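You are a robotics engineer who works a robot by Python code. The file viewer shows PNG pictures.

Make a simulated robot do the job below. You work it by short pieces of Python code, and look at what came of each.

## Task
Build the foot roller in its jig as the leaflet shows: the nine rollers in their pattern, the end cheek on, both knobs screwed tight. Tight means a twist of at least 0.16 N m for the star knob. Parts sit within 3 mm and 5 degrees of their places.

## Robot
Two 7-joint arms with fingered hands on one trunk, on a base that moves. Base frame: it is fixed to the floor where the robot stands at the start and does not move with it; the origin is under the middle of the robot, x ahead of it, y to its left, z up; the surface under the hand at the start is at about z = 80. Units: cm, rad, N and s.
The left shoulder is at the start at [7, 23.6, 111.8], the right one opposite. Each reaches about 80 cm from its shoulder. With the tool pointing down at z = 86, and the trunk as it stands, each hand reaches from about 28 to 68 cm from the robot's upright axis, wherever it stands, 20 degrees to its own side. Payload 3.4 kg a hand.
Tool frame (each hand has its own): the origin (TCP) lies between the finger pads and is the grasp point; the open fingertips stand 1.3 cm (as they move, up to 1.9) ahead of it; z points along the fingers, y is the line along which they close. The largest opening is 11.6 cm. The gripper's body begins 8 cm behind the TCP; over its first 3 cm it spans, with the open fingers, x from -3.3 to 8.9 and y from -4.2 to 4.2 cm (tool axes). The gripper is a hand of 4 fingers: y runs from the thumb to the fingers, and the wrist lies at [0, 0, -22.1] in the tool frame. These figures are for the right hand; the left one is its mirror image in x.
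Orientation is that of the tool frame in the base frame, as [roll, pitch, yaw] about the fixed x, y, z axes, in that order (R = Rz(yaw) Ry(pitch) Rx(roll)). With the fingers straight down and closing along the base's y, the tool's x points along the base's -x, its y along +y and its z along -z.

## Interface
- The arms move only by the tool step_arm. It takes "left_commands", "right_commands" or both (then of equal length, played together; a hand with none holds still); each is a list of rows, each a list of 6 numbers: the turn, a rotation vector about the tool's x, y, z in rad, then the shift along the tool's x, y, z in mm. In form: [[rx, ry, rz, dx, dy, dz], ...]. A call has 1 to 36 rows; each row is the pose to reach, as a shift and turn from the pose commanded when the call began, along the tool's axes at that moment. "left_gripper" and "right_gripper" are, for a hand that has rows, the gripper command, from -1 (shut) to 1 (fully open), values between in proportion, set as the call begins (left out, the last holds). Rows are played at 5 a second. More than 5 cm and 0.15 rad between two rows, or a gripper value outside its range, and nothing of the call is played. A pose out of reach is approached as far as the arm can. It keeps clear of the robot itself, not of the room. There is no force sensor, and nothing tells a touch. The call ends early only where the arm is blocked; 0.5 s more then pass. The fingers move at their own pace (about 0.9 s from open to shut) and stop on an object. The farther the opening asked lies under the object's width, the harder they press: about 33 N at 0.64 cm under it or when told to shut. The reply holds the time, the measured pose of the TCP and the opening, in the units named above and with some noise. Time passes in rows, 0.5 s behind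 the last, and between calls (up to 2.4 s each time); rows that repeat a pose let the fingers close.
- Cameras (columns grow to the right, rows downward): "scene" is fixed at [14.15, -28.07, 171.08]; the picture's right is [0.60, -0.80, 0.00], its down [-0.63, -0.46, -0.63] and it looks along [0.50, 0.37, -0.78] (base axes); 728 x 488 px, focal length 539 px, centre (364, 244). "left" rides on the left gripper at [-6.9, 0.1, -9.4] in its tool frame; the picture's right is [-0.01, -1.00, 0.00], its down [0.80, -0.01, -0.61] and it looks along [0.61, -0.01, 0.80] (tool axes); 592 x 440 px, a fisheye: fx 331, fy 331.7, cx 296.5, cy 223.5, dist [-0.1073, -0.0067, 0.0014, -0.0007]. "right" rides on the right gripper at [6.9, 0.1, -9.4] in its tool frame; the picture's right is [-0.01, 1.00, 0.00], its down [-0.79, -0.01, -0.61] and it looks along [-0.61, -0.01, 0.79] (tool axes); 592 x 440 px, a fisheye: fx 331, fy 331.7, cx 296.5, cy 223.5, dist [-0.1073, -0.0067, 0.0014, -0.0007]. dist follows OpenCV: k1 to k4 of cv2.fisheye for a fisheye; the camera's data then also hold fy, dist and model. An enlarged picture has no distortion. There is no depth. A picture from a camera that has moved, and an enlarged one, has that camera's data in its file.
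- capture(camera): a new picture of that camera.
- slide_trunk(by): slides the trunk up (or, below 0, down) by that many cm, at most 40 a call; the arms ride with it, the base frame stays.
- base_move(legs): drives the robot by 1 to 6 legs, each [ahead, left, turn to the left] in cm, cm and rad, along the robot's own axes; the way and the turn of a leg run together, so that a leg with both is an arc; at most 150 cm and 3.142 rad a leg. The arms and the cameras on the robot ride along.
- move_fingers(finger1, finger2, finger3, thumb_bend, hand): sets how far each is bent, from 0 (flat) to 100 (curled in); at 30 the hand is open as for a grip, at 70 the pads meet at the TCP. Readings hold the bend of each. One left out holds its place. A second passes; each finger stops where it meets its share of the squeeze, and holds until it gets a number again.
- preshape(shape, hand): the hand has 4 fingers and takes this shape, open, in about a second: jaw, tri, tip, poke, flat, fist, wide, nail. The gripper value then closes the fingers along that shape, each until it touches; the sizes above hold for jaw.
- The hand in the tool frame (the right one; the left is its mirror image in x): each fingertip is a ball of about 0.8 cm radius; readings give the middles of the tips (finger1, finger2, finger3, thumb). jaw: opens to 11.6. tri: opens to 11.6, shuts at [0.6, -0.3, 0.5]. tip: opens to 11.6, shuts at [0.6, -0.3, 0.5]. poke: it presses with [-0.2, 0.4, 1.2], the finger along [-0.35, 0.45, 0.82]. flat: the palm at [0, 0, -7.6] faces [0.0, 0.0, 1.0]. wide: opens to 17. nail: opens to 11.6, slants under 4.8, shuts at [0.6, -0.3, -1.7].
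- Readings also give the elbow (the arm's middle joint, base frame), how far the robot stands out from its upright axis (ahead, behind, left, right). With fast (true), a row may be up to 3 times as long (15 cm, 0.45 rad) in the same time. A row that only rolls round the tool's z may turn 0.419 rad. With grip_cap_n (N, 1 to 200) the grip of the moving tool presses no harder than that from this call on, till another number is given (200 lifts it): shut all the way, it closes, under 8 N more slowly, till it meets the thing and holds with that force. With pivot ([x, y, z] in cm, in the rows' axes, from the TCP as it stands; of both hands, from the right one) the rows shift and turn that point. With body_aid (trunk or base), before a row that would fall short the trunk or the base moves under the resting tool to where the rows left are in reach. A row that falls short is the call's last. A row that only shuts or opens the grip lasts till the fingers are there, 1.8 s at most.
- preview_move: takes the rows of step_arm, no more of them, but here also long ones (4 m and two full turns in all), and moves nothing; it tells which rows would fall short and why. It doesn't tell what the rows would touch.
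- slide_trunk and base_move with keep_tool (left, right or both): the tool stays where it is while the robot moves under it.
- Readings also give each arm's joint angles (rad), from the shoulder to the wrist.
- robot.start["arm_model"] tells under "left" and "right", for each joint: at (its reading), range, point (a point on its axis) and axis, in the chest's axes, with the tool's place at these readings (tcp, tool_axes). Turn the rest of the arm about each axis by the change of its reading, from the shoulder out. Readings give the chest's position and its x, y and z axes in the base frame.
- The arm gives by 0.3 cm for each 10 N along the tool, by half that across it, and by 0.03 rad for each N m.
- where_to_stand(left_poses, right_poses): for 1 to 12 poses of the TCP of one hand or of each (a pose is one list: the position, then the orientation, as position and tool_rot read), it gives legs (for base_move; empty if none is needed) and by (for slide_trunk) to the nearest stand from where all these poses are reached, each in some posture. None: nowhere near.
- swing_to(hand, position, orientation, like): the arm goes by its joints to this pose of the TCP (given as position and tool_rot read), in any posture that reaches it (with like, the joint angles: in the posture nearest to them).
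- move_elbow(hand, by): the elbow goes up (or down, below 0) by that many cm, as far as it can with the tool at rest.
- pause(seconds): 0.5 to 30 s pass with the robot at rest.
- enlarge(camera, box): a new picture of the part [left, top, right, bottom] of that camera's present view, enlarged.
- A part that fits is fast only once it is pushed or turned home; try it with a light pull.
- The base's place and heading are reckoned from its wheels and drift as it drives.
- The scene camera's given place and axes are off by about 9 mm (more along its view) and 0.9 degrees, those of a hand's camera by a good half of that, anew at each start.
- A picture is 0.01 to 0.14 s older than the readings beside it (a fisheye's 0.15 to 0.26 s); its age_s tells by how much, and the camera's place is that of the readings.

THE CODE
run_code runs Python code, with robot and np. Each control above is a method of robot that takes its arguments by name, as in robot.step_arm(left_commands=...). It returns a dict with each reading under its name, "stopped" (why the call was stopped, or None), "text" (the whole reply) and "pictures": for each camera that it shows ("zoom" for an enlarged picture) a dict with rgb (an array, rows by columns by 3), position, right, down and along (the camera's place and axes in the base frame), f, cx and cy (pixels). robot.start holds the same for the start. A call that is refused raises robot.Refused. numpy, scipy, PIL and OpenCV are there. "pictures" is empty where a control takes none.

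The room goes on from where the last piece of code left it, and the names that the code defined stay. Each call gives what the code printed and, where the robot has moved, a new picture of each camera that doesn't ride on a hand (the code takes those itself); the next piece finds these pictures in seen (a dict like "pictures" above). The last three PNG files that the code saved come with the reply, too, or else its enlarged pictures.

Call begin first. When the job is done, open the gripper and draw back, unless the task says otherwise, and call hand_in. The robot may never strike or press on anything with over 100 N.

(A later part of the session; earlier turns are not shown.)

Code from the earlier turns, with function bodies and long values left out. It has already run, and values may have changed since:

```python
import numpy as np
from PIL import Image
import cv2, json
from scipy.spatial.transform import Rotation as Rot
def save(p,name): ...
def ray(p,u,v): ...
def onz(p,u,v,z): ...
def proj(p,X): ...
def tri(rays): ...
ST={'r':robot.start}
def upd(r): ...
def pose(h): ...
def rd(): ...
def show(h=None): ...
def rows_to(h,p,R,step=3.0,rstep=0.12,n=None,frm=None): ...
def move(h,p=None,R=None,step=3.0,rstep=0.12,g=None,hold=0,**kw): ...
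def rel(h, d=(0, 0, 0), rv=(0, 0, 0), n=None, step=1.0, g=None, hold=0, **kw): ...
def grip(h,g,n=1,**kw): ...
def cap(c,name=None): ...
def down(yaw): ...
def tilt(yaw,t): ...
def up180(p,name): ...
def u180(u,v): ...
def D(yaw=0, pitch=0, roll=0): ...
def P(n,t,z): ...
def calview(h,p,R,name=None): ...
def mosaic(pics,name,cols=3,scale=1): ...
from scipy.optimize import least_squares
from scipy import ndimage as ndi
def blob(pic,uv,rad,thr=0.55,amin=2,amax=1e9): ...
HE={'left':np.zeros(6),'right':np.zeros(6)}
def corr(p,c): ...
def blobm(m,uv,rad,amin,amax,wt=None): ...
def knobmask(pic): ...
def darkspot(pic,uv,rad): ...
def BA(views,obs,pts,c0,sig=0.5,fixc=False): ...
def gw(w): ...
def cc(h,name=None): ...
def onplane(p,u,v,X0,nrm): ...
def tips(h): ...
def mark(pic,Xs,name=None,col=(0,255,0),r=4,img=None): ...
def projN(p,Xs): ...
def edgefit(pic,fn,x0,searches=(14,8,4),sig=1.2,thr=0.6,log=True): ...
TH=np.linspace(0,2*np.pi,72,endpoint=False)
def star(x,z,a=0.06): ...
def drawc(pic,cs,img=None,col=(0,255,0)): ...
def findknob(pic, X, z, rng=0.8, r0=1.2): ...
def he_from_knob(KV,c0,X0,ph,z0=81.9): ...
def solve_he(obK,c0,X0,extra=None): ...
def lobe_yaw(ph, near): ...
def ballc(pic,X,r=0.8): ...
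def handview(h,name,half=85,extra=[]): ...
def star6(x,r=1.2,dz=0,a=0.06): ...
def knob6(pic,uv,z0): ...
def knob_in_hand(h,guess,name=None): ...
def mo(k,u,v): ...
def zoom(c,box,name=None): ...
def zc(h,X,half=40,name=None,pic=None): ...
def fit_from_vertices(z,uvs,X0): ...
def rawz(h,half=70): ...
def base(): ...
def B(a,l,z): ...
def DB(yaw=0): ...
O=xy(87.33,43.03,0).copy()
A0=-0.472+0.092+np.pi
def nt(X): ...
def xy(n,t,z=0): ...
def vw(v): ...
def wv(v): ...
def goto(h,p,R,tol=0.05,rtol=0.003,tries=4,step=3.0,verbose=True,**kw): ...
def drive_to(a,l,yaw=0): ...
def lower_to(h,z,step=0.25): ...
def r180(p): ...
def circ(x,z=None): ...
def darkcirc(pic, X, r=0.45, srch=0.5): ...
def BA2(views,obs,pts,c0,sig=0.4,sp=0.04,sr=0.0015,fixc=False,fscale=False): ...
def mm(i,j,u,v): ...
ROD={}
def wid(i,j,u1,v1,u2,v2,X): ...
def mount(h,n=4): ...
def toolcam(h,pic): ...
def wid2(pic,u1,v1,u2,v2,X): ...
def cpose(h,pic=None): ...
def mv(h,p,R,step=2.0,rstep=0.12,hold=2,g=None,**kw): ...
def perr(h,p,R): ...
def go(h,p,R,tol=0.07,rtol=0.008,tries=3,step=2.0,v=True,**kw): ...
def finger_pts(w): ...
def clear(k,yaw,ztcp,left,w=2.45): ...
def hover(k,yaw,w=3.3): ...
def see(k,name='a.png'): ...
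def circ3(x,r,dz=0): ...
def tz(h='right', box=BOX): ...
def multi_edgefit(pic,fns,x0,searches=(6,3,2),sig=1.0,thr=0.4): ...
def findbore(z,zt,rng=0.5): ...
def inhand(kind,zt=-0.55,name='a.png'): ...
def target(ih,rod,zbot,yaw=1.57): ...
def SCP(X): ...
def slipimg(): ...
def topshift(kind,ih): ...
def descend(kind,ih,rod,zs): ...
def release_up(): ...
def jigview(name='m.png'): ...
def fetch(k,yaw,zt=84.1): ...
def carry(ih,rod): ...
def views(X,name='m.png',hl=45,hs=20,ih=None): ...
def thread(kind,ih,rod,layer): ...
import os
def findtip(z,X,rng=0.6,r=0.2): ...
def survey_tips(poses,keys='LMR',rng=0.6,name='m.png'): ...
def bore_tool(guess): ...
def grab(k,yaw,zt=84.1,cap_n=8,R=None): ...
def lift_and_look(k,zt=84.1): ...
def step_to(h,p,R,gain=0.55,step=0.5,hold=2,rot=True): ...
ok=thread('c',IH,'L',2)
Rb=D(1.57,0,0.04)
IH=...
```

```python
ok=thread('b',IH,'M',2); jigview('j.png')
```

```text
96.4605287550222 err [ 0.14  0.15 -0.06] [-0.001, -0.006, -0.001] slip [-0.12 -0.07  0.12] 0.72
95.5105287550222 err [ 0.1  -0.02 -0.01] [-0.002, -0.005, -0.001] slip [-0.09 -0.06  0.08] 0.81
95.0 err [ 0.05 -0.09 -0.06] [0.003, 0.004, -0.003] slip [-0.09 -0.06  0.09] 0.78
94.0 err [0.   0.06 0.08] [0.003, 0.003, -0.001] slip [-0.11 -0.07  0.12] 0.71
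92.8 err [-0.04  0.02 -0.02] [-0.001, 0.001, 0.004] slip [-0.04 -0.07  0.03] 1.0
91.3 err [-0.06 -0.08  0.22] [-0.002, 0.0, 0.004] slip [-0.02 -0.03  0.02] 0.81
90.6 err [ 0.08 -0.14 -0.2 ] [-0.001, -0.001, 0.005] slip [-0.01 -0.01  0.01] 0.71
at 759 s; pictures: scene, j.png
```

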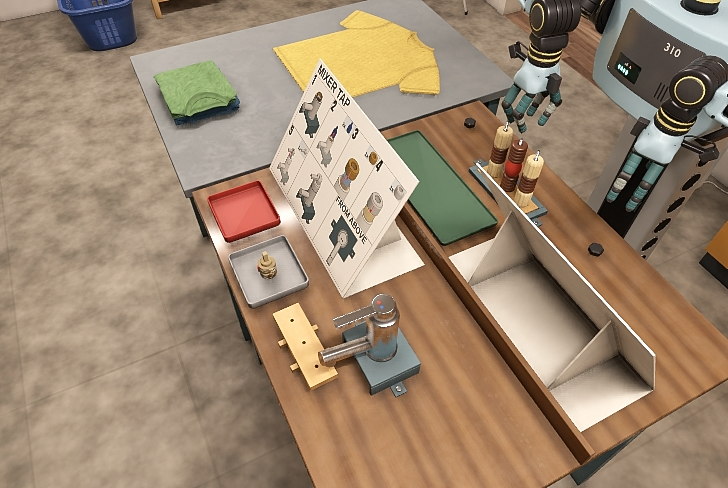

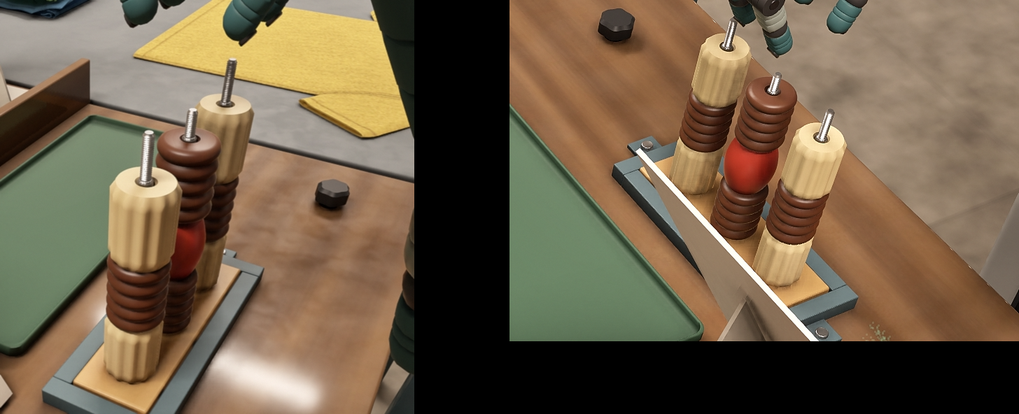

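```python
FAR=(O.copy(),A0)
mv('right',P(-2,-10,106),D(1.57),step=2.5,g=1); move('left',P(-6,24,106),D(1.57),step=2.5)
r=upd(robot.base_move(legs=[[-19,0,0]]))
r=upd(robot.slide_trunk(by=9))
move('left',B(36,18,114),DB(1.2)); move('right',B(36,-18,114),DB(1.57)); print(ST['r']['stands out'])
r=drive_to(-54,104)
pr=cc('right');pl=cc('left'); mosaic([pl,pr],'m.png',2)
```

```text
[44.1, 26.3, 51.0, 51.0]
base [-52.52 103.24   0.  ] -0.011
at 774 s; pictures: scene, m.png
```

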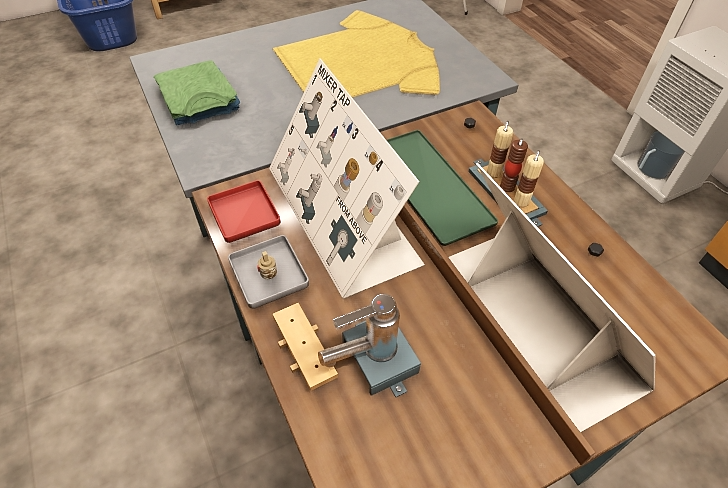

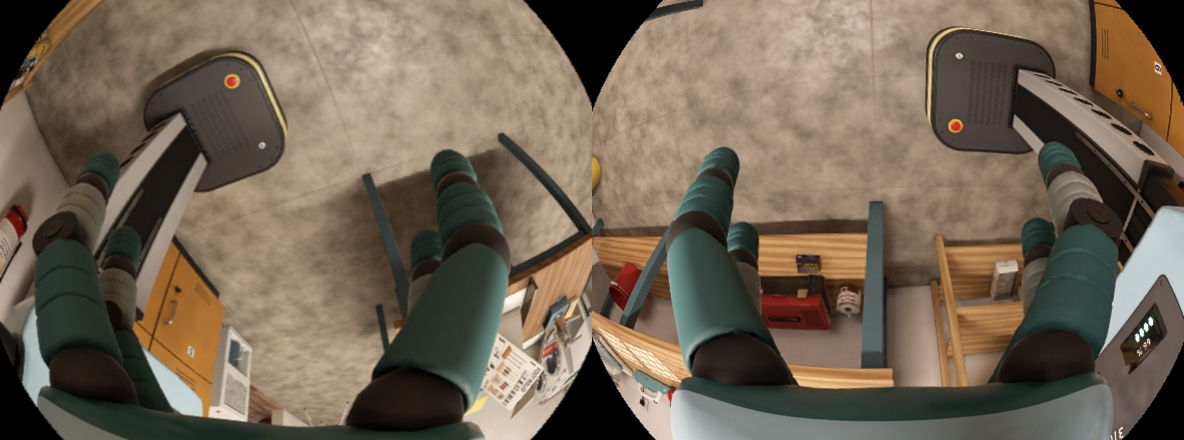

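```python
l1=nt(onz(pl,366,175,0)); l2=nt(onz(pl,500,136,0)); wb=nt(onz(pr,284,203,0)); print(l1,l2,wb)
ang=np.arctan2(*(l2-l1)[[1,0]]); mid=(l1[1]+wb[1])/2-2; print(ang,mid)
if abs(ang)<0.08 and 98<mid<110:
    r=drive_to(25,mid+ang*30,ang); r=drive_to(102,mid+ang*110,ang)
    pr=cc('right');pl=cc('left'); mosaic([pl,pr],'m.png',2)
```

```text
[-9.22 52.97  0.  ] [62.79 52.55  0.  ] [-10.06 162.15   0.  ]
-0.0058441135564824415 105.55885568909885
base [ 26.91 105.37   0.  ] -0.016
base [102.89 103.43   0.  ] -0.03
at 785 s; pictures: scene, m.png
```

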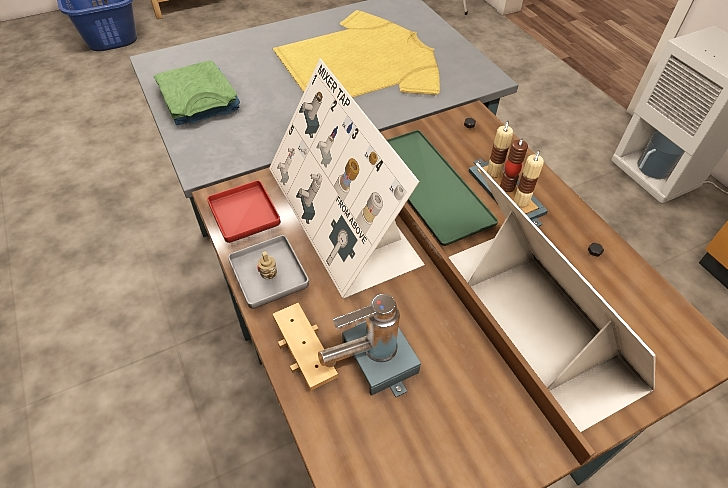

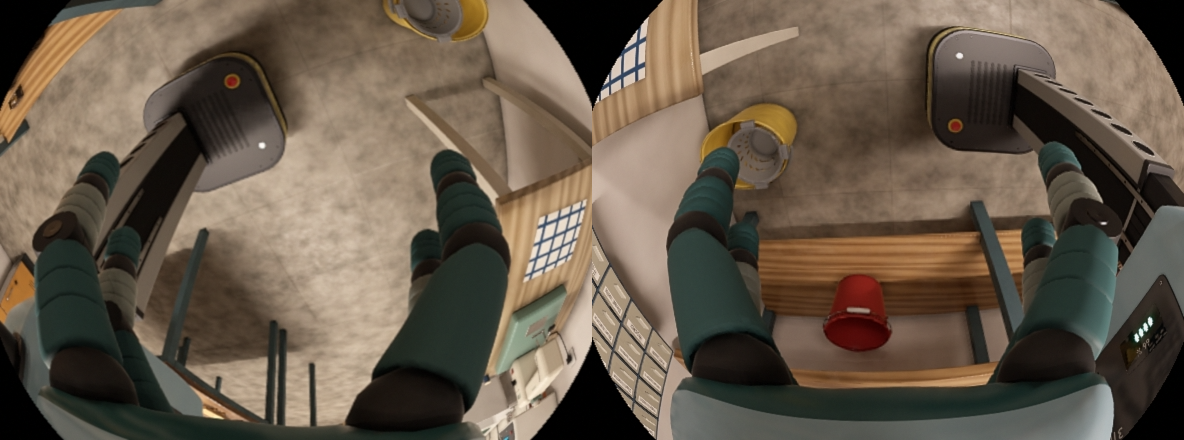

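```python
b=nt(base()[0])
leg=nt(onz(pl,204,229,0)); st=nt(onz(pl,408,98,0)); stt=nt(onz(pl,497,200,75)); bk=nt(onz(pr,203,122,0)); print(b,'bench leg',leg,'sewing leg',st,'top',stt,'bucket',bk)
d=min(np.linalg.norm((x-b)[:2]) for x in (st,stt,bk)); print(d)
if d>55:
    h=base()[1]; dh=-np.pi+((A0-h+np.pi)%(2*np.pi)-np.pi)
    r=upd(robot.base_move(legs=[[0,0,dh/2],[0,0,dh/2]])); print(nt(base()[0]),base()[1]-A0)
    pr=cc('right');pl=cc('left'); mosaic([pl,pr],'m.png',2)
```

```text
[102.89 103.43   0.  ] bench leg [64.1  53.41  0.  ] sewing leg [173.02  80.81   0.  ] top [170.65  82.04  75.  ] bucket [176.59 119.86   0.  ]
71.0502551865217
[102.58 103.48   0.  ] -3.213592653589793
at 793 s; pictures: scene, m.png
```

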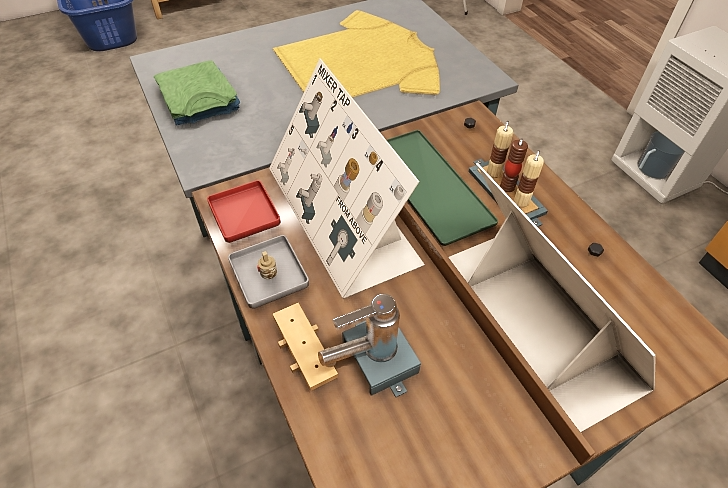

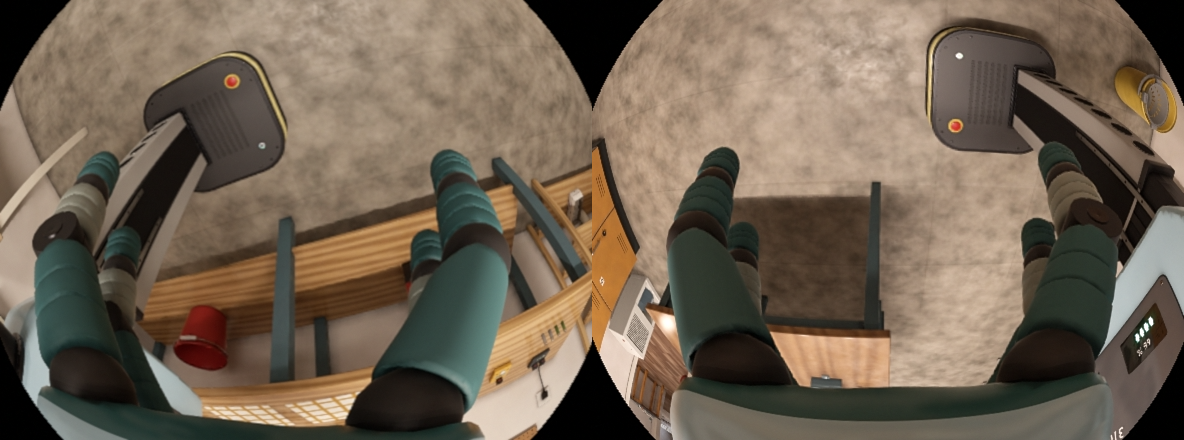

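```python
c1=onz(pr,296,337,79.9); c2=onz(pr,56,307,79.9); print(np.linalg.norm(c2-c1))
hd=np.arctan2(*(c2-c1)[[1,0]]); print('heading',hd,'base',base()[1])
A0=hd; O=np.zeros(3); O=c1-xy(30,-11.5,79.9); O[2]=0
print(nt(base()[0]))
r=drive_to(-9,36)
pr=cc('right');pl=cc('left'); mosaic([pl,pr],'m.png',2)
```

```text
78.46812808242868
heading -0.47692389173081634 base -0.452
[ -5.04 -56.66   0.  ]
base [-9.26 38.02  0.  ] 0.022
at 798 s; pictures: scene, m.png
```

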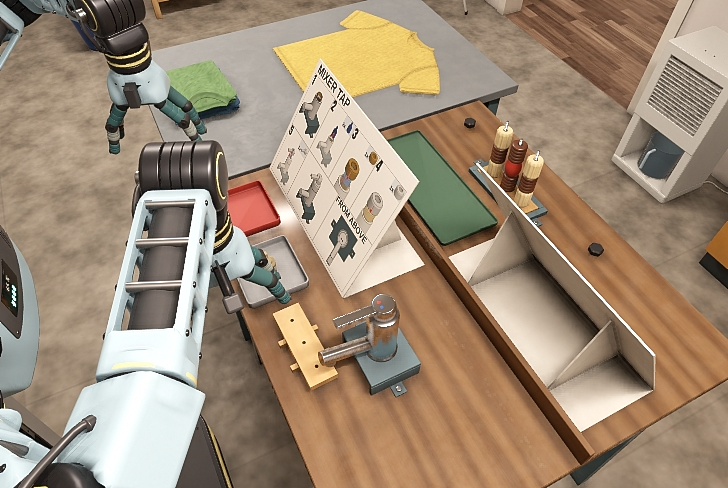

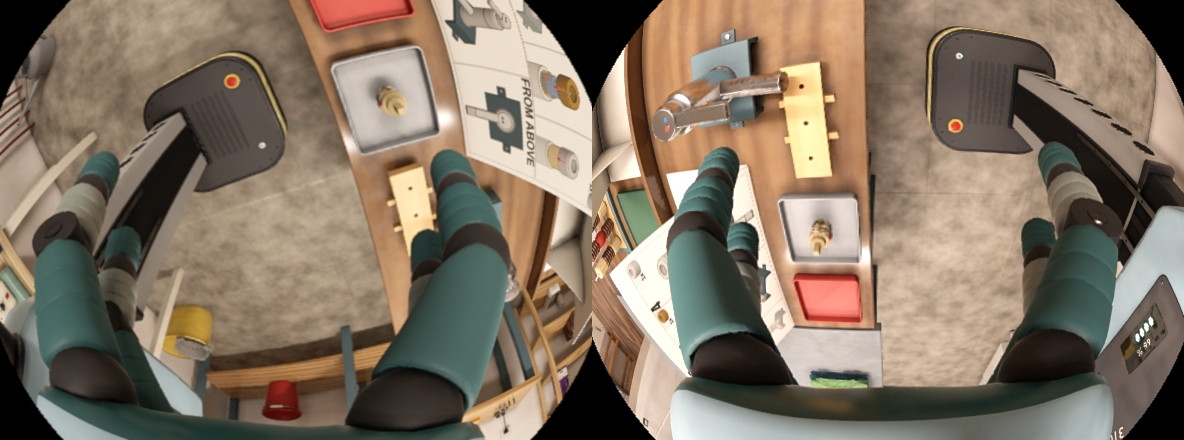

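```python
move('left',P(24,64,114),D(1.2))
move('right',P(28,27,110),D(3.0)); move('right',P(32,31,106),D(4.712)); rd(); show('right')
pa=cc('right'); za=corr(zc('right',P(38.3,27,82.7),110,pic=pa),HE['right'])
move('right',P(34,32,94),D(4.712)); rd(); show('right')
pb=cc('right'); zb=corr(zc('right',P(38.3,27,82.7),150,pic=pb),HE['right'])
mosaic([za,zb],'m.png',2)
```

```text
right [ 36.95   1.49 106.08] [-3.139, 0.005, 1.091] w 11.6 q [1.822, 0.583, -1.646, 1.911, -1.354, 1.566, -1.798] elb [14.88, -19.61, 128.04]
base [3.4, 26.62, -0.455] chest [3.51, 26.53, 122.14] t 806.5
right [39.1   1.47 94.13] [3.141, 0.001, 1.099] w 11.6 q [1.607, 0.515, -1.789, 1.815, -1.59, 1.368, -1.827] elb [16.57, -18.86, 122.49]
base [3.4, 26.62, -0.455] chest [3.52, 26.53, 122.14] t 808.5
at 808 s; pictures: scene, m.png
```

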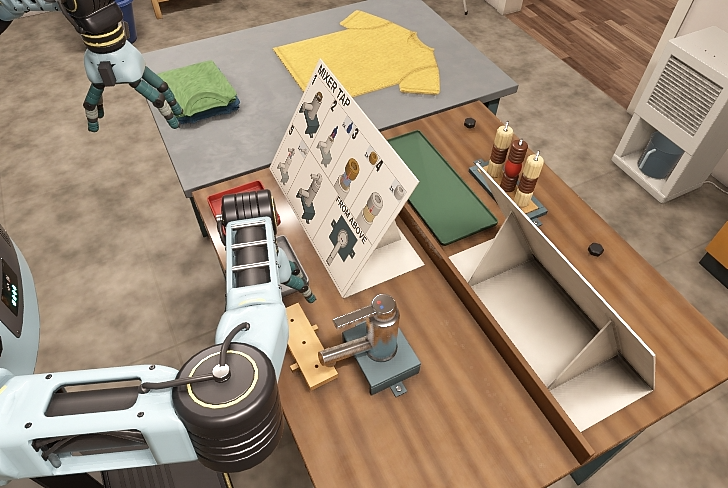

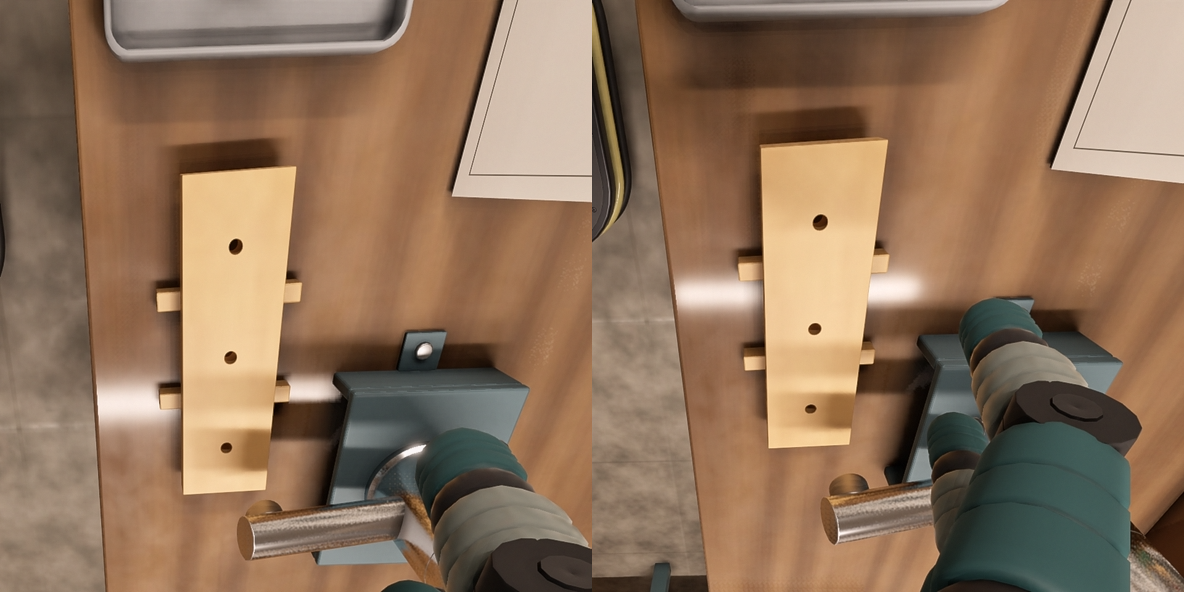

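```python
L_={'h0':((236,246),(820,222)),'h1':((231,357),(814,329)),'h2':((226,448),(811,409)),'cA':((182,175),(761,147)),'cB':((296,167),(887,141)),'cC':((265,489),(849,444)),'cD':((185,494),(769,448)),
'spout':((245,537),(829,521)),'bat1':((158,300),(739,268)),'bat2':((160,398),(744,359)),'tapbase':((349,392),(937,360))}
CH={}
for k,(a,b) in L_.items():
    X,e=tri([ray(za,*a),ray(zb,b[0]-592,b[1])]); CH[k]=X; print(k,nt(X),np.round(e,2),nt(onz(za,*a,82.7)),nt(onz(zb,b[0]-592,b[1],82.7)))
```

```text
h0 [37.5  34.47 83.99] [0.04 0.04] [37.76 34.32 82.7 ] [37.69 34.18 82.7 ]
h1 [37.82 29.19 83.56] [0.05 0.05] [38.03 28.95 82.7 ] [37.93 28.78 82.7 ]
h2 [38.16 23.72 83.16] [0. 0.] [38.24 23.52 82.7 ] [38.26 23.39 82.7 ]
cA [34.81 37.28 84.1 ] [0.02 0.02] [34.91 37.26 82.7 ] [34.89 37.15 82.7 ]
cB [39.96 37.45 83.68] [0.08 0.08] [40.27 37.48 82.7 ] [40.19 37.33 82.7 ]
cC [40.91 20.88 83.17] [0.02 0.02] [41.05 20.63 82.7 ] [41.05 20.47 82.7 ]
cD [35.74 20.67 83.25] [0.04 0.04] [35.84 20.37 82.7 ] [35.74 20.2  82.7 ]
spout [38.36 21.61 89.99] [0.02 0.02] [40.16 16.95 82.7 ] [40.65 12.57 82.7 ]
bat1 [33.91 31.71 81.54] [0.02 0.02] [33.87 31.92 82.7 ] [33.89 32.1  82.7 ]
bat2 [34.13 26.32 81.55] [0.01 0.01] [34.08 26.71 82.7 ] [34.11 26.97 82.7 ]
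tapbase [44.99 26.98 83.07] [0. 0.] [45.14 26.86 82.7 ] [45.19 26.77 82.7 ]
at 808 s; pictures: none, as the robot has not moved
```

```python
CC=P(37.98,28.87,82.7); Rc=D(4.712+0.049)
mv('right',P(34,30.5,87),Rc,step=1.5,g=gw(7.0))
go('right',CC+[0,0,2.6],Rc,step=1.0,tries=2,tol=0.15)
HS=5.41
def holes(x,r=0.35,dz=0):   # x: centre, yaw, tilt x, tilt y (axes of the picture's frame)
    Rm=Rot.from_rotvec([x[4],x[5],0])*Rot.from_euler('z',x[3])
    return [x[:3]+Rm.apply(np.c_[s*HS+r*np.cos(TH),r*np.sin(TH),np.full(len(TH),dz)]) for s in(1,0,-1)]
z=toolcam('right',zoom('right',[126,0,466,340]))
Image.fromarray(drawc(z,[c[::4] for c in holes(np.array([0,0,2.6,0,0,0]))])).save('a.png')
zoom('scene',[250,230,430,410],'b.png'); show('right')
```

```text
go right 2 [0.04 0.18 0.13] [-0.003, -0.005, -0.002]
right [41.1  -3.21 85.38] [3.138, 0.003, 1.143] w 6.96 q [1.466, 0.497, -1.887, 1.592, -1.686, 1.208, -2.037] elb [16.95, -18.44, 118.61]
base [3.4, 26.62, -0.455] chest [3.47, 26.47, 122.24] t 812.4
at 812 s; pictures: scene, a.png, b.png
```

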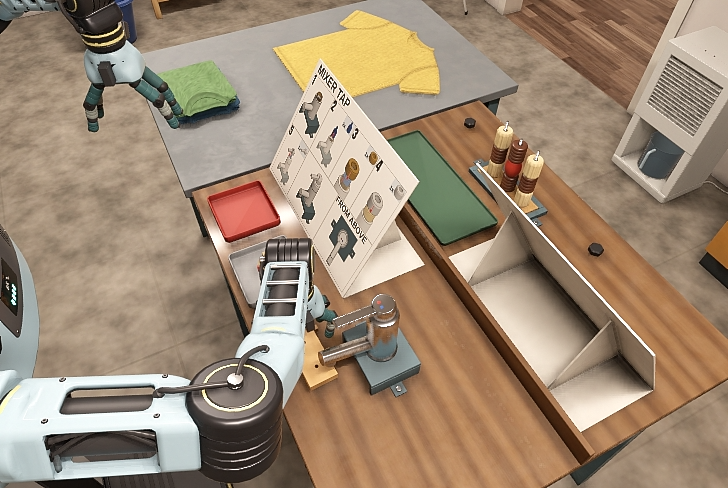

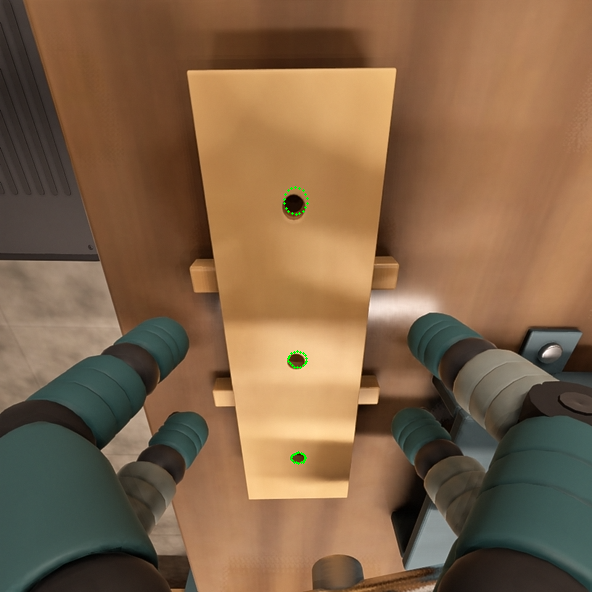

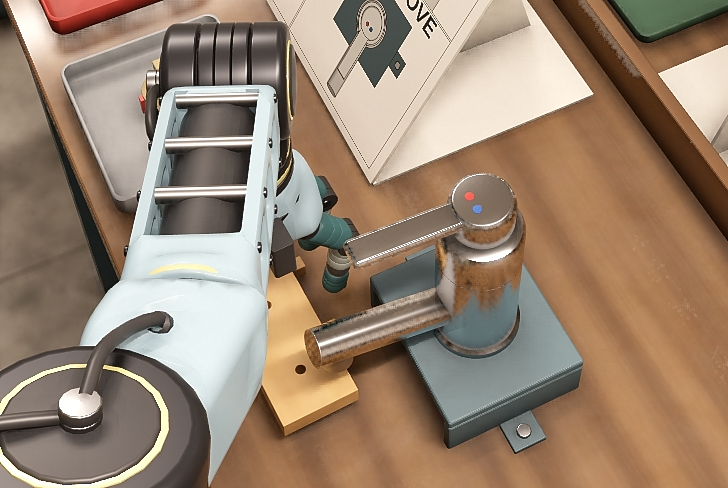

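```python
x=multi_edgefit(z,[lambda x,i=i:holes(np.r_[x,0,0],0.33)[i] for i in range(3)],[-0.1,-0.03,2.7,0],searches=(5,3,2),sig=0.7); print(np.round(x[0],3).tolist(),x[1:])
x=x[0]
r=upd(robot.step_arm(right_commands=[[0,0,0,x[0]*10,x[1]*10,(x[2]+0.15)*10*f] for f in (0.25,0.5,0.75,1,1)]))
print(nt(cpose('right')[0]))
r=grip('right',-1,n=6,grip_cap_n=15); print(r['right_grip_width'],r['right_fingertips'])
r=rel('right',[0,0,1.6],step=0.4,hold=1); print(r['right_grip_width'],r['right_fingertips'])
z=toolcam('right',zoom('right',[126,0,466,340]))
Image.fromarray(drawc(z,[c[::4] for c in holes(np.array([0,0,-0.15,0,0,0]),0.33)])).save('a.png')
```

```text
[-0.196, -0.062, 2.815, -0.0] (0.22756260594129057, 0.9953703703703703)
[37.89 28.51 82.49]
5.11 [[1.87, 3.21, 0.42], [-1.88, 3.77, 0.54], [-1.91, -3.5, 0.5], [1.82, -3.06, 0.4]]
5.11 [[1.87, 3.21, 0.42], [-1.88, 3.77, 0.54], [-1.91, -3.5, 0.5], [1.82, -3.06, 0.4]]
at 818 s; pictures: scene, a.png
```

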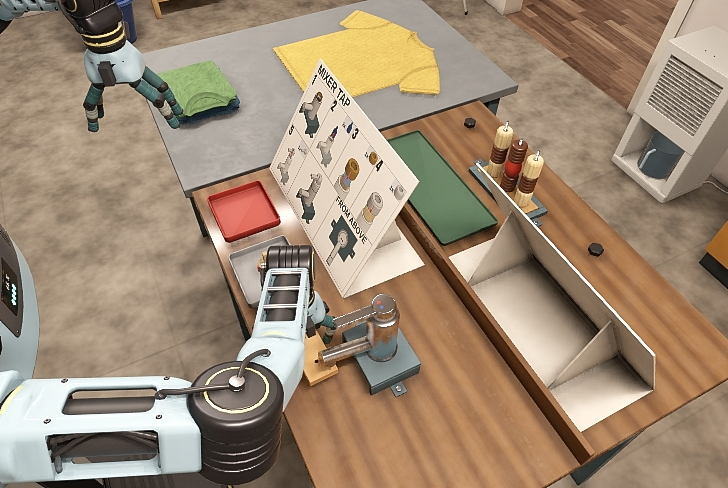

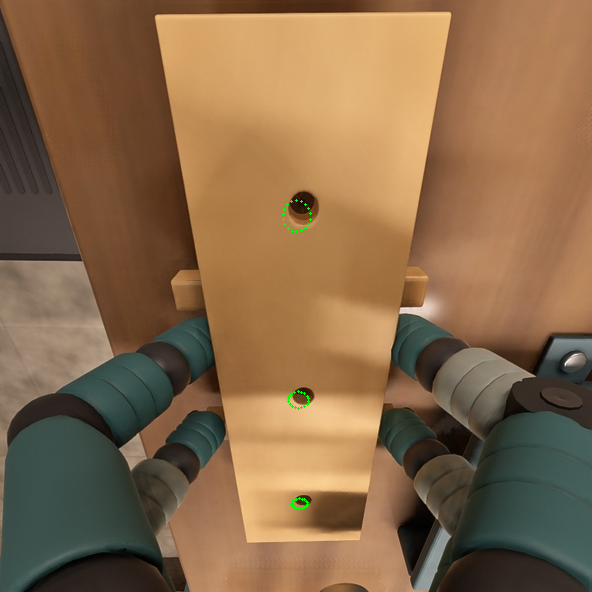

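```python
r=grip('right',-1,n=5,grip_cap_n=18); print(r['right_grip_width'],r['right_bend'],r['right_fingertips'])
z=toolcam('right',zoom('right',[186,120,406,340])); save(z,'a.png')
```

```text
5.11 [53.0, 50.0, 51.0, 53.0] [[1.87, 3.21, 0.42], [-1.88, 3.77, 0.54], [-1.91, -3.5, 0.5], [1.82, -3.06, 0.4]]
at 819 s; pictures: scene, a.png
```

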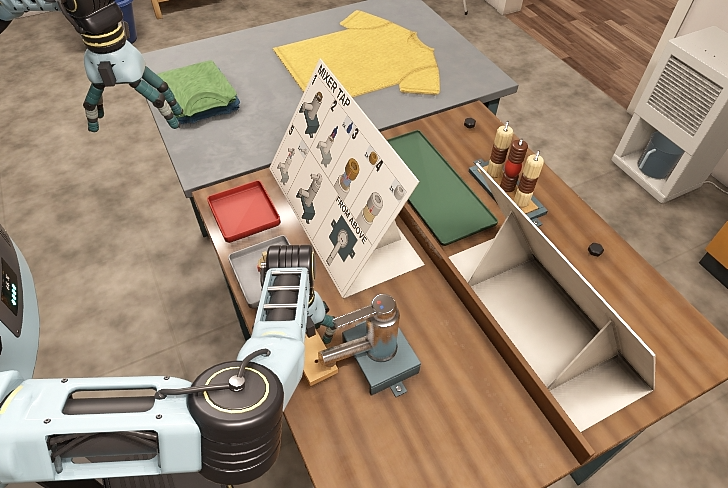

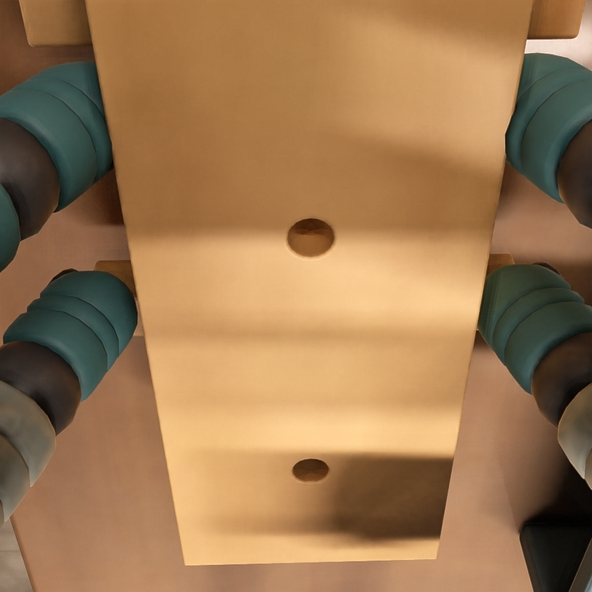

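```python
r=upd(robot.move_fingers(finger2=58,finger3=58,hand='right')); print(r['right_grip_width'],r['right_bend'],r['right_fingertips']); print(r['text'][:200])
r=rd(); print(r['right_grip_width'],r['right_bend'],r['right_fingertips'])
z=toolcam('right',zoom('right',[186,120,406,340])); save(z,'a.png')
```

```text
4.92 [51.0, 50.0, 51.0, 55.0] [[1.9, 3.52, 0.51], [-1.88, 3.77, 0.54], [-1.89, -3.48, 0.5], [1.76, -2.95, 0.39]]
clock: 819.5
left_position: [44.84, 34.48, 113.91]
left_tool_rot: [3.141, -0.003, -2.421]
left_grip_width: 11.55
left_shape: jaw
left_bend: [30.0, 30.0, 30.0, 30.0]
left_fingertips: [[-1.92, 6.57, 0.4
4.92 [51.0, 50.0, 51.0, 55.0] [[1.9, 3.52, 0.51], [-1.88, 3.77, 0.54], [-1.89, -3.48, 0.5], [1.76, -2.95, 0.39]]
at 820 s; pictures: scene, a.png
```

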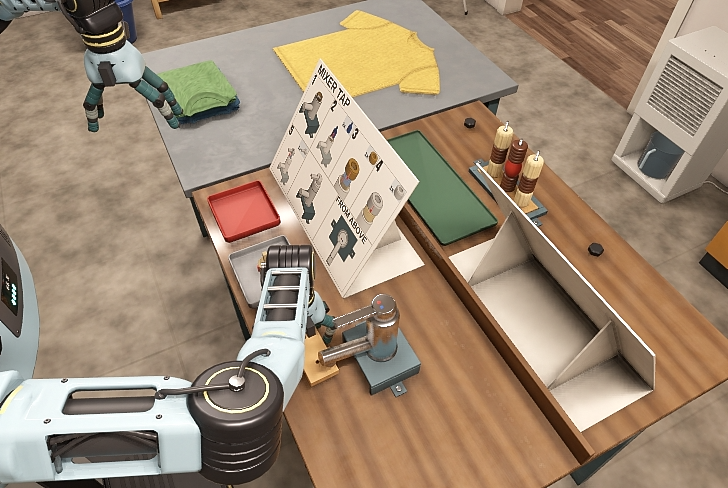

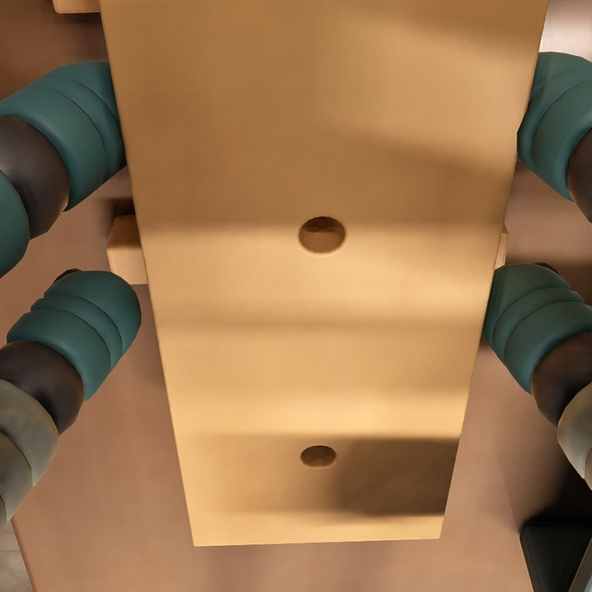

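```python
z=toolcam('right',zoom('right',[126,0,466,340])); save(z,'a.png')
move('left',P(24,52,104),D(2.2)); move('left',P(24,46,88),D(2.3,0.2,-0.25),step=2); rd(); show('left')
zl=corr(zc('left',P(38,29,82),70),HE['left']); save(r180(zl),'b.png')
```

```text
left [36.84 17.99 88.13] [3.126, -0.321, -1.344] w 11.55 q [1.478, 0.806, -1.993, 2.332, -2.199, 1.026, 2.375] elb [46.17, 51.7, 118.97]
base [3.4, 26.62, -0.455] chest [3.49, 26.39, 122.14] t 825.9
at 826 s; pictures: scene, a.png, b.png
```

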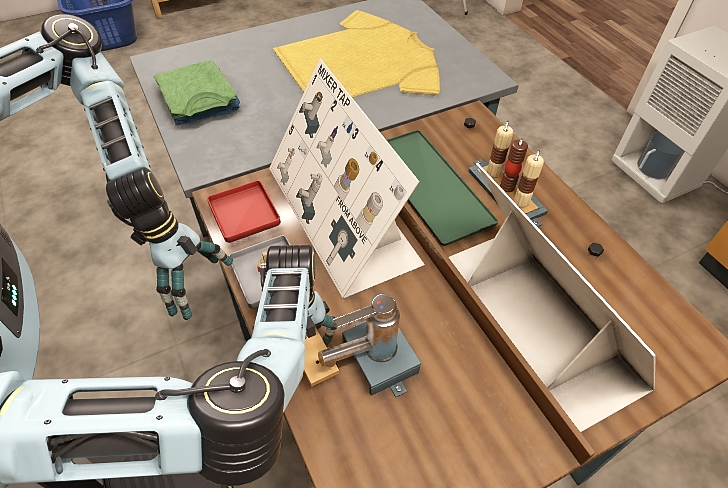

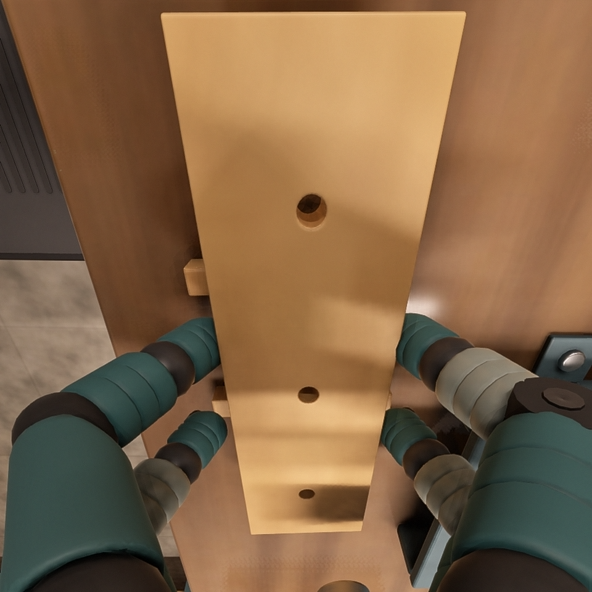

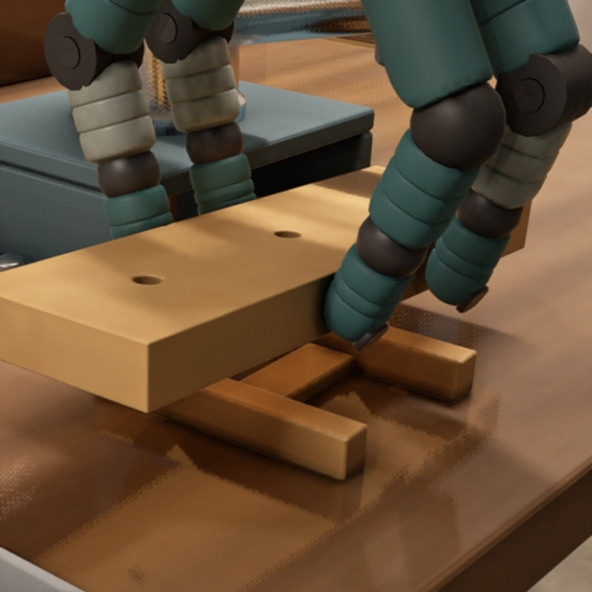

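```python
r=rel('right',[0,0,-0.9],step=0.3,hold=1)
r=grip('right',-1,n=6,grip_cap_n=18); print(r['right_grip_width'],r['right_bend'],r['right_fingertips'])
r=rd(); print(r['right_grip_width'],r['right_bend'],r['right_fingertips'])
z=toolcam('right',zoom('right',[126,0,466,340]))
zl=corr(zc('left',P(38,29,82),70),HE['left']); mosaic([z,r180(zl)],'m.png',2)
```

```text
4.67 [51.0, 51.0, 56.0, 55.0] [[1.9, 3.52, 0.51], [-1.85, 3.57, 0.49], [-1.95, -2.92, 0.4], [1.76, -2.95, 0.39]]
4.67 [51.0, 51.0, 56.0, 55.0] [[1.9, 3.52, 0.51], [-1.85, 3.57, 0.49], [-1.95, -2.92, 0.4], [1.76, -2.95, 0.39]]
at 829 s; pictures: scene, m.png
```

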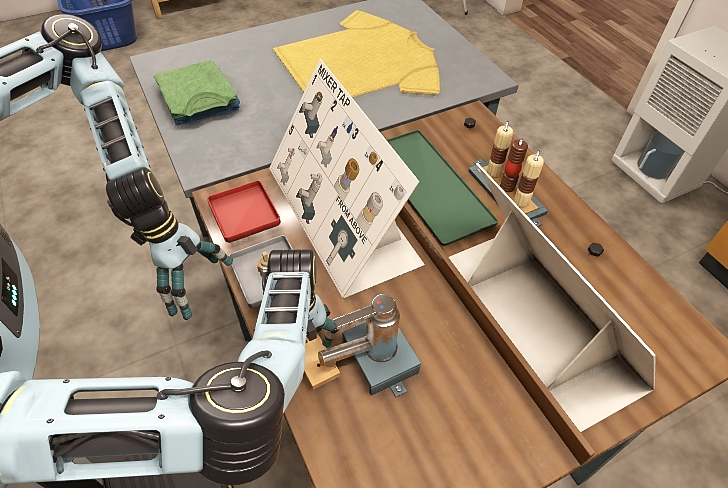

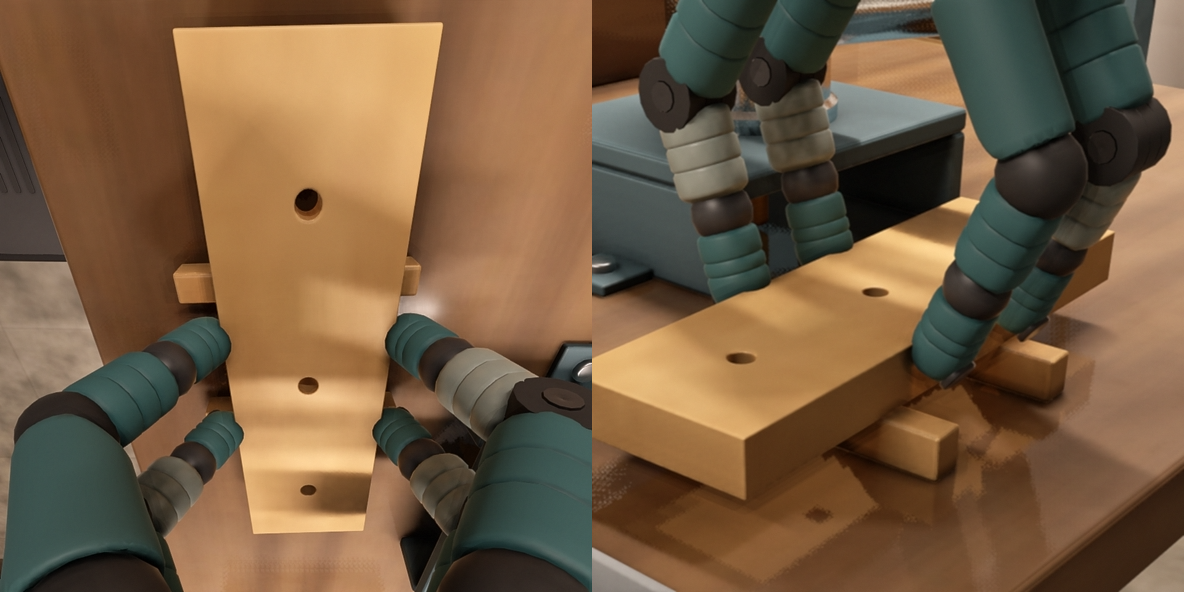

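```python
r=grip('right',gw(7.2),n=3); rel('right',[0,0,0.6],hold=1)
def rect(x,L,W,dz=0,n=18):
    Rm=Rot.from_rotvec([x[4],x[5],0])*Rot.from_euler('z',x[3]); s=np.linspace(-0.9,0.9,n)
    return [x[:3]+Rm.apply(q) for q in (np.c_[s*L/2,0*s+W/2,0*s+dz],np.c_[s*L/2,0*s-W/2,0*s+dz],np.c_[0*s+L/2,s*W/2,0*s+dz],np.c_[0*s-L/2,s*W/2,0*s+dz])]
def multi_edgefit(pic,fns,x0,searches=(6,3,2),sig=1.0,thr=0.4,log=True):
    im=pic['rgb'].astype(np.float32); im=cv2.GaussianBlur(np.log(im+15)*60 if log else im*0.5,(0,0),sig); x=np.array(x0,float)
    for S in searches:
        E=[];N=[];OK=[]
        for fn in fns:
            uv=projN(pic,fn(x)); tg=np.gradient(uv,axis=0); tg/=np.linalg.norm(tg,axis=1)[:,None]; nr=np.c_[tg[:,1],-tg[:,0]]
            s=np.arange(-S-1,S+1.01,0.25); Q=uv[:,None,:]+s[None,:,None]*nr[:,None,:]
            v=np.stack([ndi.map_coordinates(im[...,c],[Q[...,1],Q[...,0]],order=1,mode='nearest') for c in range(3)],-1)
            g=np.linalg.norm(v[:,4:]-v[:,:-4],axis=2); ss=s[2:-2]
            k=(g*np.exp(-0.5*(ss/S)**2)).argmax(1); gm=g[np.arange(len(k)),k]
            ins=(uv[:,0]>S)&(uv[:,1]>S)&(uv[:,0]<im.shape[1]-S)&(uv[:,1]<im.shape[0]-S)
            OK.append((gm>thr)&(k>0)&(k<len(ss)-1)&ins); E.append(uv+ss[k][:,None]*nr); N.append(nr)
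        E=np.vstack(E);N=np.vstack(N);ok=np.concatenate(OK)
        f=lambda y:((projN(pic,np.vstack([fn(y) for fn in fns]))-E)*N).sum(1)[ok]
        sol=least_squares(f,x,loss='cauchy',f_scale=max(0.4,S/5)); x=sol.x
    return x,float(np.median(np.abs(sol.fun))),float((np.abs(sol.fun)<1.0).sum()/len(E))
def hole_blobs(z,xg):
    g=z['rgb'].astype(np.float32)[...,1]; bg=cv2.morphologyEx(g,cv2.MORPH_CLOSE,cv2.getStructuringElement(cv2.MORPH_ELLIPSE,(45,45))); m=g<0.8*bg; out=[]
    for c in holes(xg):
        b=blobm(m,projN(z,c).mean(0),30,60,1500); out.append(None if b is None else b[0])
    return out
def cheekfit(xg,free=False,name='a.png'):
    z=toolcam('right',zoom('right',[126,0,466,340])); hb=hole_blobs(z,xg); x=np.array(xg,float)
    if all(b is not None for b in hb):
        s=least_squares(lambda y:np.r_[np.concatenate([projN(z,c).mean(0)-b for c,b in zip(holes(y),hb)]),(y[4:]-x[4:])*100],x); x=s.x
    else: print('blobs',hb)
    fns=[lambda y,i=i:holes(y,y[8] if free else CD[2])[i][::3] for i in range(3)]+[lambda y,i=i:rect(y,*(y[6:8] if free else CD[:2]))[i] for i in range(4)]
    f=multi_edgefit(z,fns,np.r_[x,CD] if free else x,searches=(8,4,2,2),sig=0.8,log=False)
    print('cheek',np.round(f[0],3).tolist(),np.round(f[1:],2))
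    if name: Image.fromarray(drawc(z,[fn(f[0]) for fn in fns])).save(name)
    return f[0]
CD=np.array([16.8,5.3,0.33])
xc=cheekfit([0.2,0.2,1.0,0,0,0],free=True)
```

```text
blobs [array([308.52, 203.4 ]), array([308.33, 378.09]), None]
cheek [0.102, 0.381, 1.024, -0.009, 0.007, 0.002, 17.016, 5.381, 0.347] [0.22 1.  ]
at 831 s; pictures: scene, a.png
```

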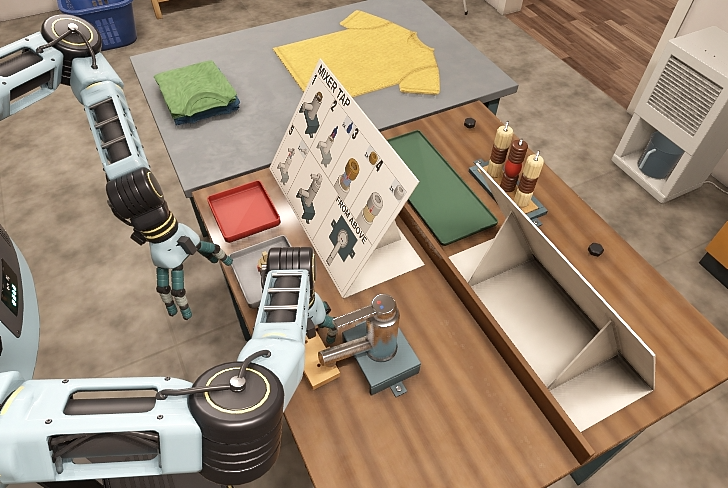

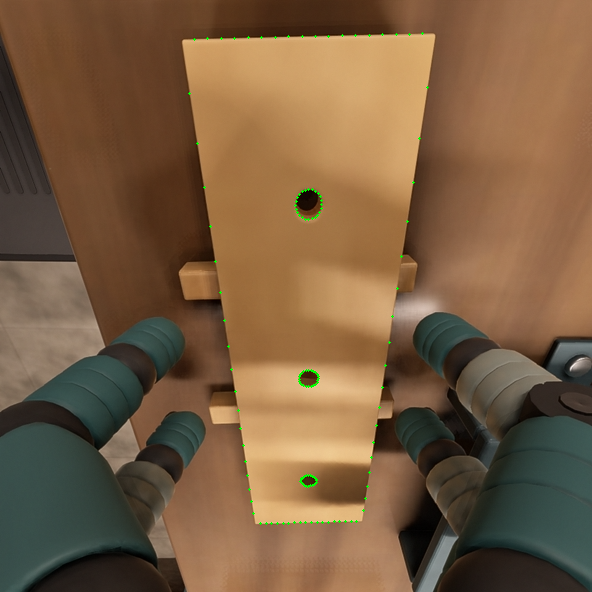

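```python
CD=xc[6:9].copy()
T=onz(zl,591-153,591-440,82.7); nr=T-zl['position']; nr[2]=0; nr/=np.linalg.norm(nr); print('thickness',82.7-onplane(zl,591-153,591-497,T,nr)[2])
z=toolcam('right',zoom('right',[126,0,466,340]))
for uv in [(195,270),(195,299),(222,400),(222,423)]: print(onplane(z,*uv,np.array([0,0,xc[2]+1.6]),np.array([0,0,1.])))
rv=(Rot.from_euler('z',xc[3])*Rot.from_rotvec([0,-0.09,0])).as_rotvec()
d=np.array([xc[0]-0.1,xc[1],xc[2]+0.2])*10
r=upd(robot.step_arm(right_commands=[[*rv,d[0],d[1],0]]*2+[[*rv,d[0],d[1],d[2]*f] for f in (0.5,1,1,1)]))
xc2=cheekfit([0.1,0,-0.2,0,0,0.09],name=None)
zl=corr(zc('left',P(37,28,81.7),40),HE['left']); save(r180(zl),'b.png')
```

```text
thickness 1.3535882018506555
[ 3.43 -3.4   2.62]
[ 2.45 -3.58  2.62]
[-1.93 -3.23  2.62]
[-3.19 -3.41  2.62]
blobs [array([298.48, 213.48]), array([299.4 , 394.53]), None]
cheek [0.114, 0.048, -0.024, -0.0, 0.008, 0.094] [0.23 1.  ]
at 832 s; pictures: scene, b.png
```

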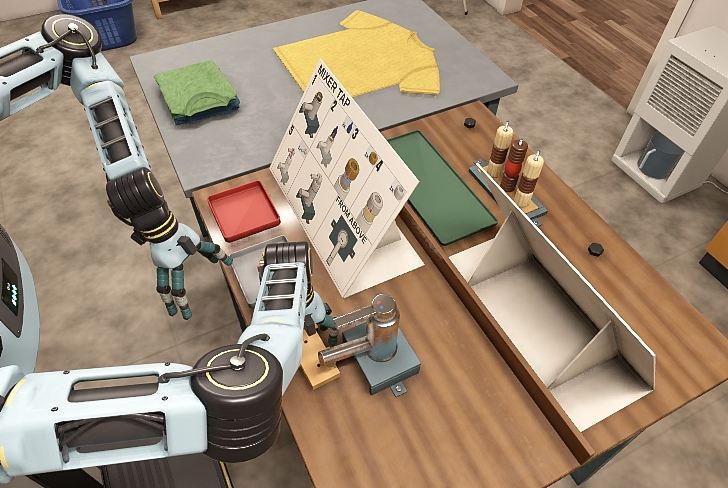

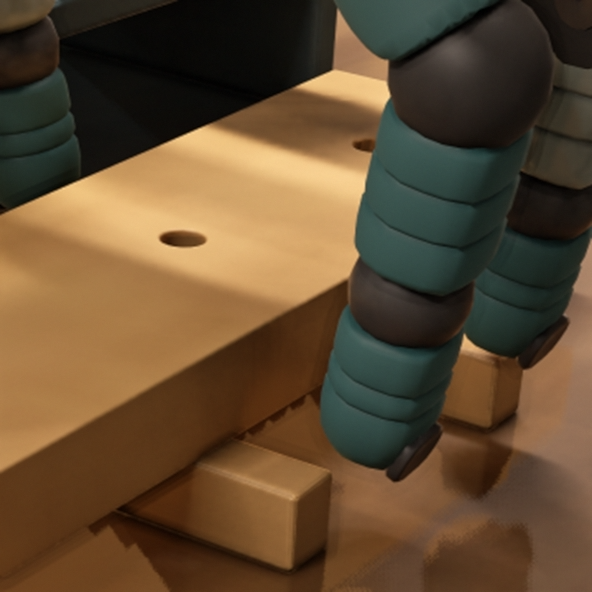

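```python
rel('right',[0,0,1.2],step=0.6)
p,R=cpose('right')
rel('right',wv([0,-1.7,0]),rv=[0,0.09,0],n=4,hold=2)
xc=cheekfit([1.8,0,1.2,0,0,0],name=None)
d=np.array([xc[0]-1.9,xc[1],xc[2]+0.28])*10
r=upd(robot.step_arm(right_commands=[[0,0,xc[3],d[0],d[1],0]]*2+[[0,0,xc[3],d[0],d[1],d[2]*f] for f in (0.33,0.66,1,1,1)]))
xc=cheekfit([1.9,0,-0.28,0,0,0],name='a.png')
zl=corr(zc('left',P(37,26,84),70),HE['left']); save(r180(zl),'b.png')
```

```text
cheek [1.874, 0.177, 1.16, -0.0, 0.009, 0.008] [0.23 0.85]
cheek [1.876, -0.045, -0.277, -0.001, 0.002, 0.003] [0.21 0.86]
at 836 s; pictures: scene, a.png, b.png
```

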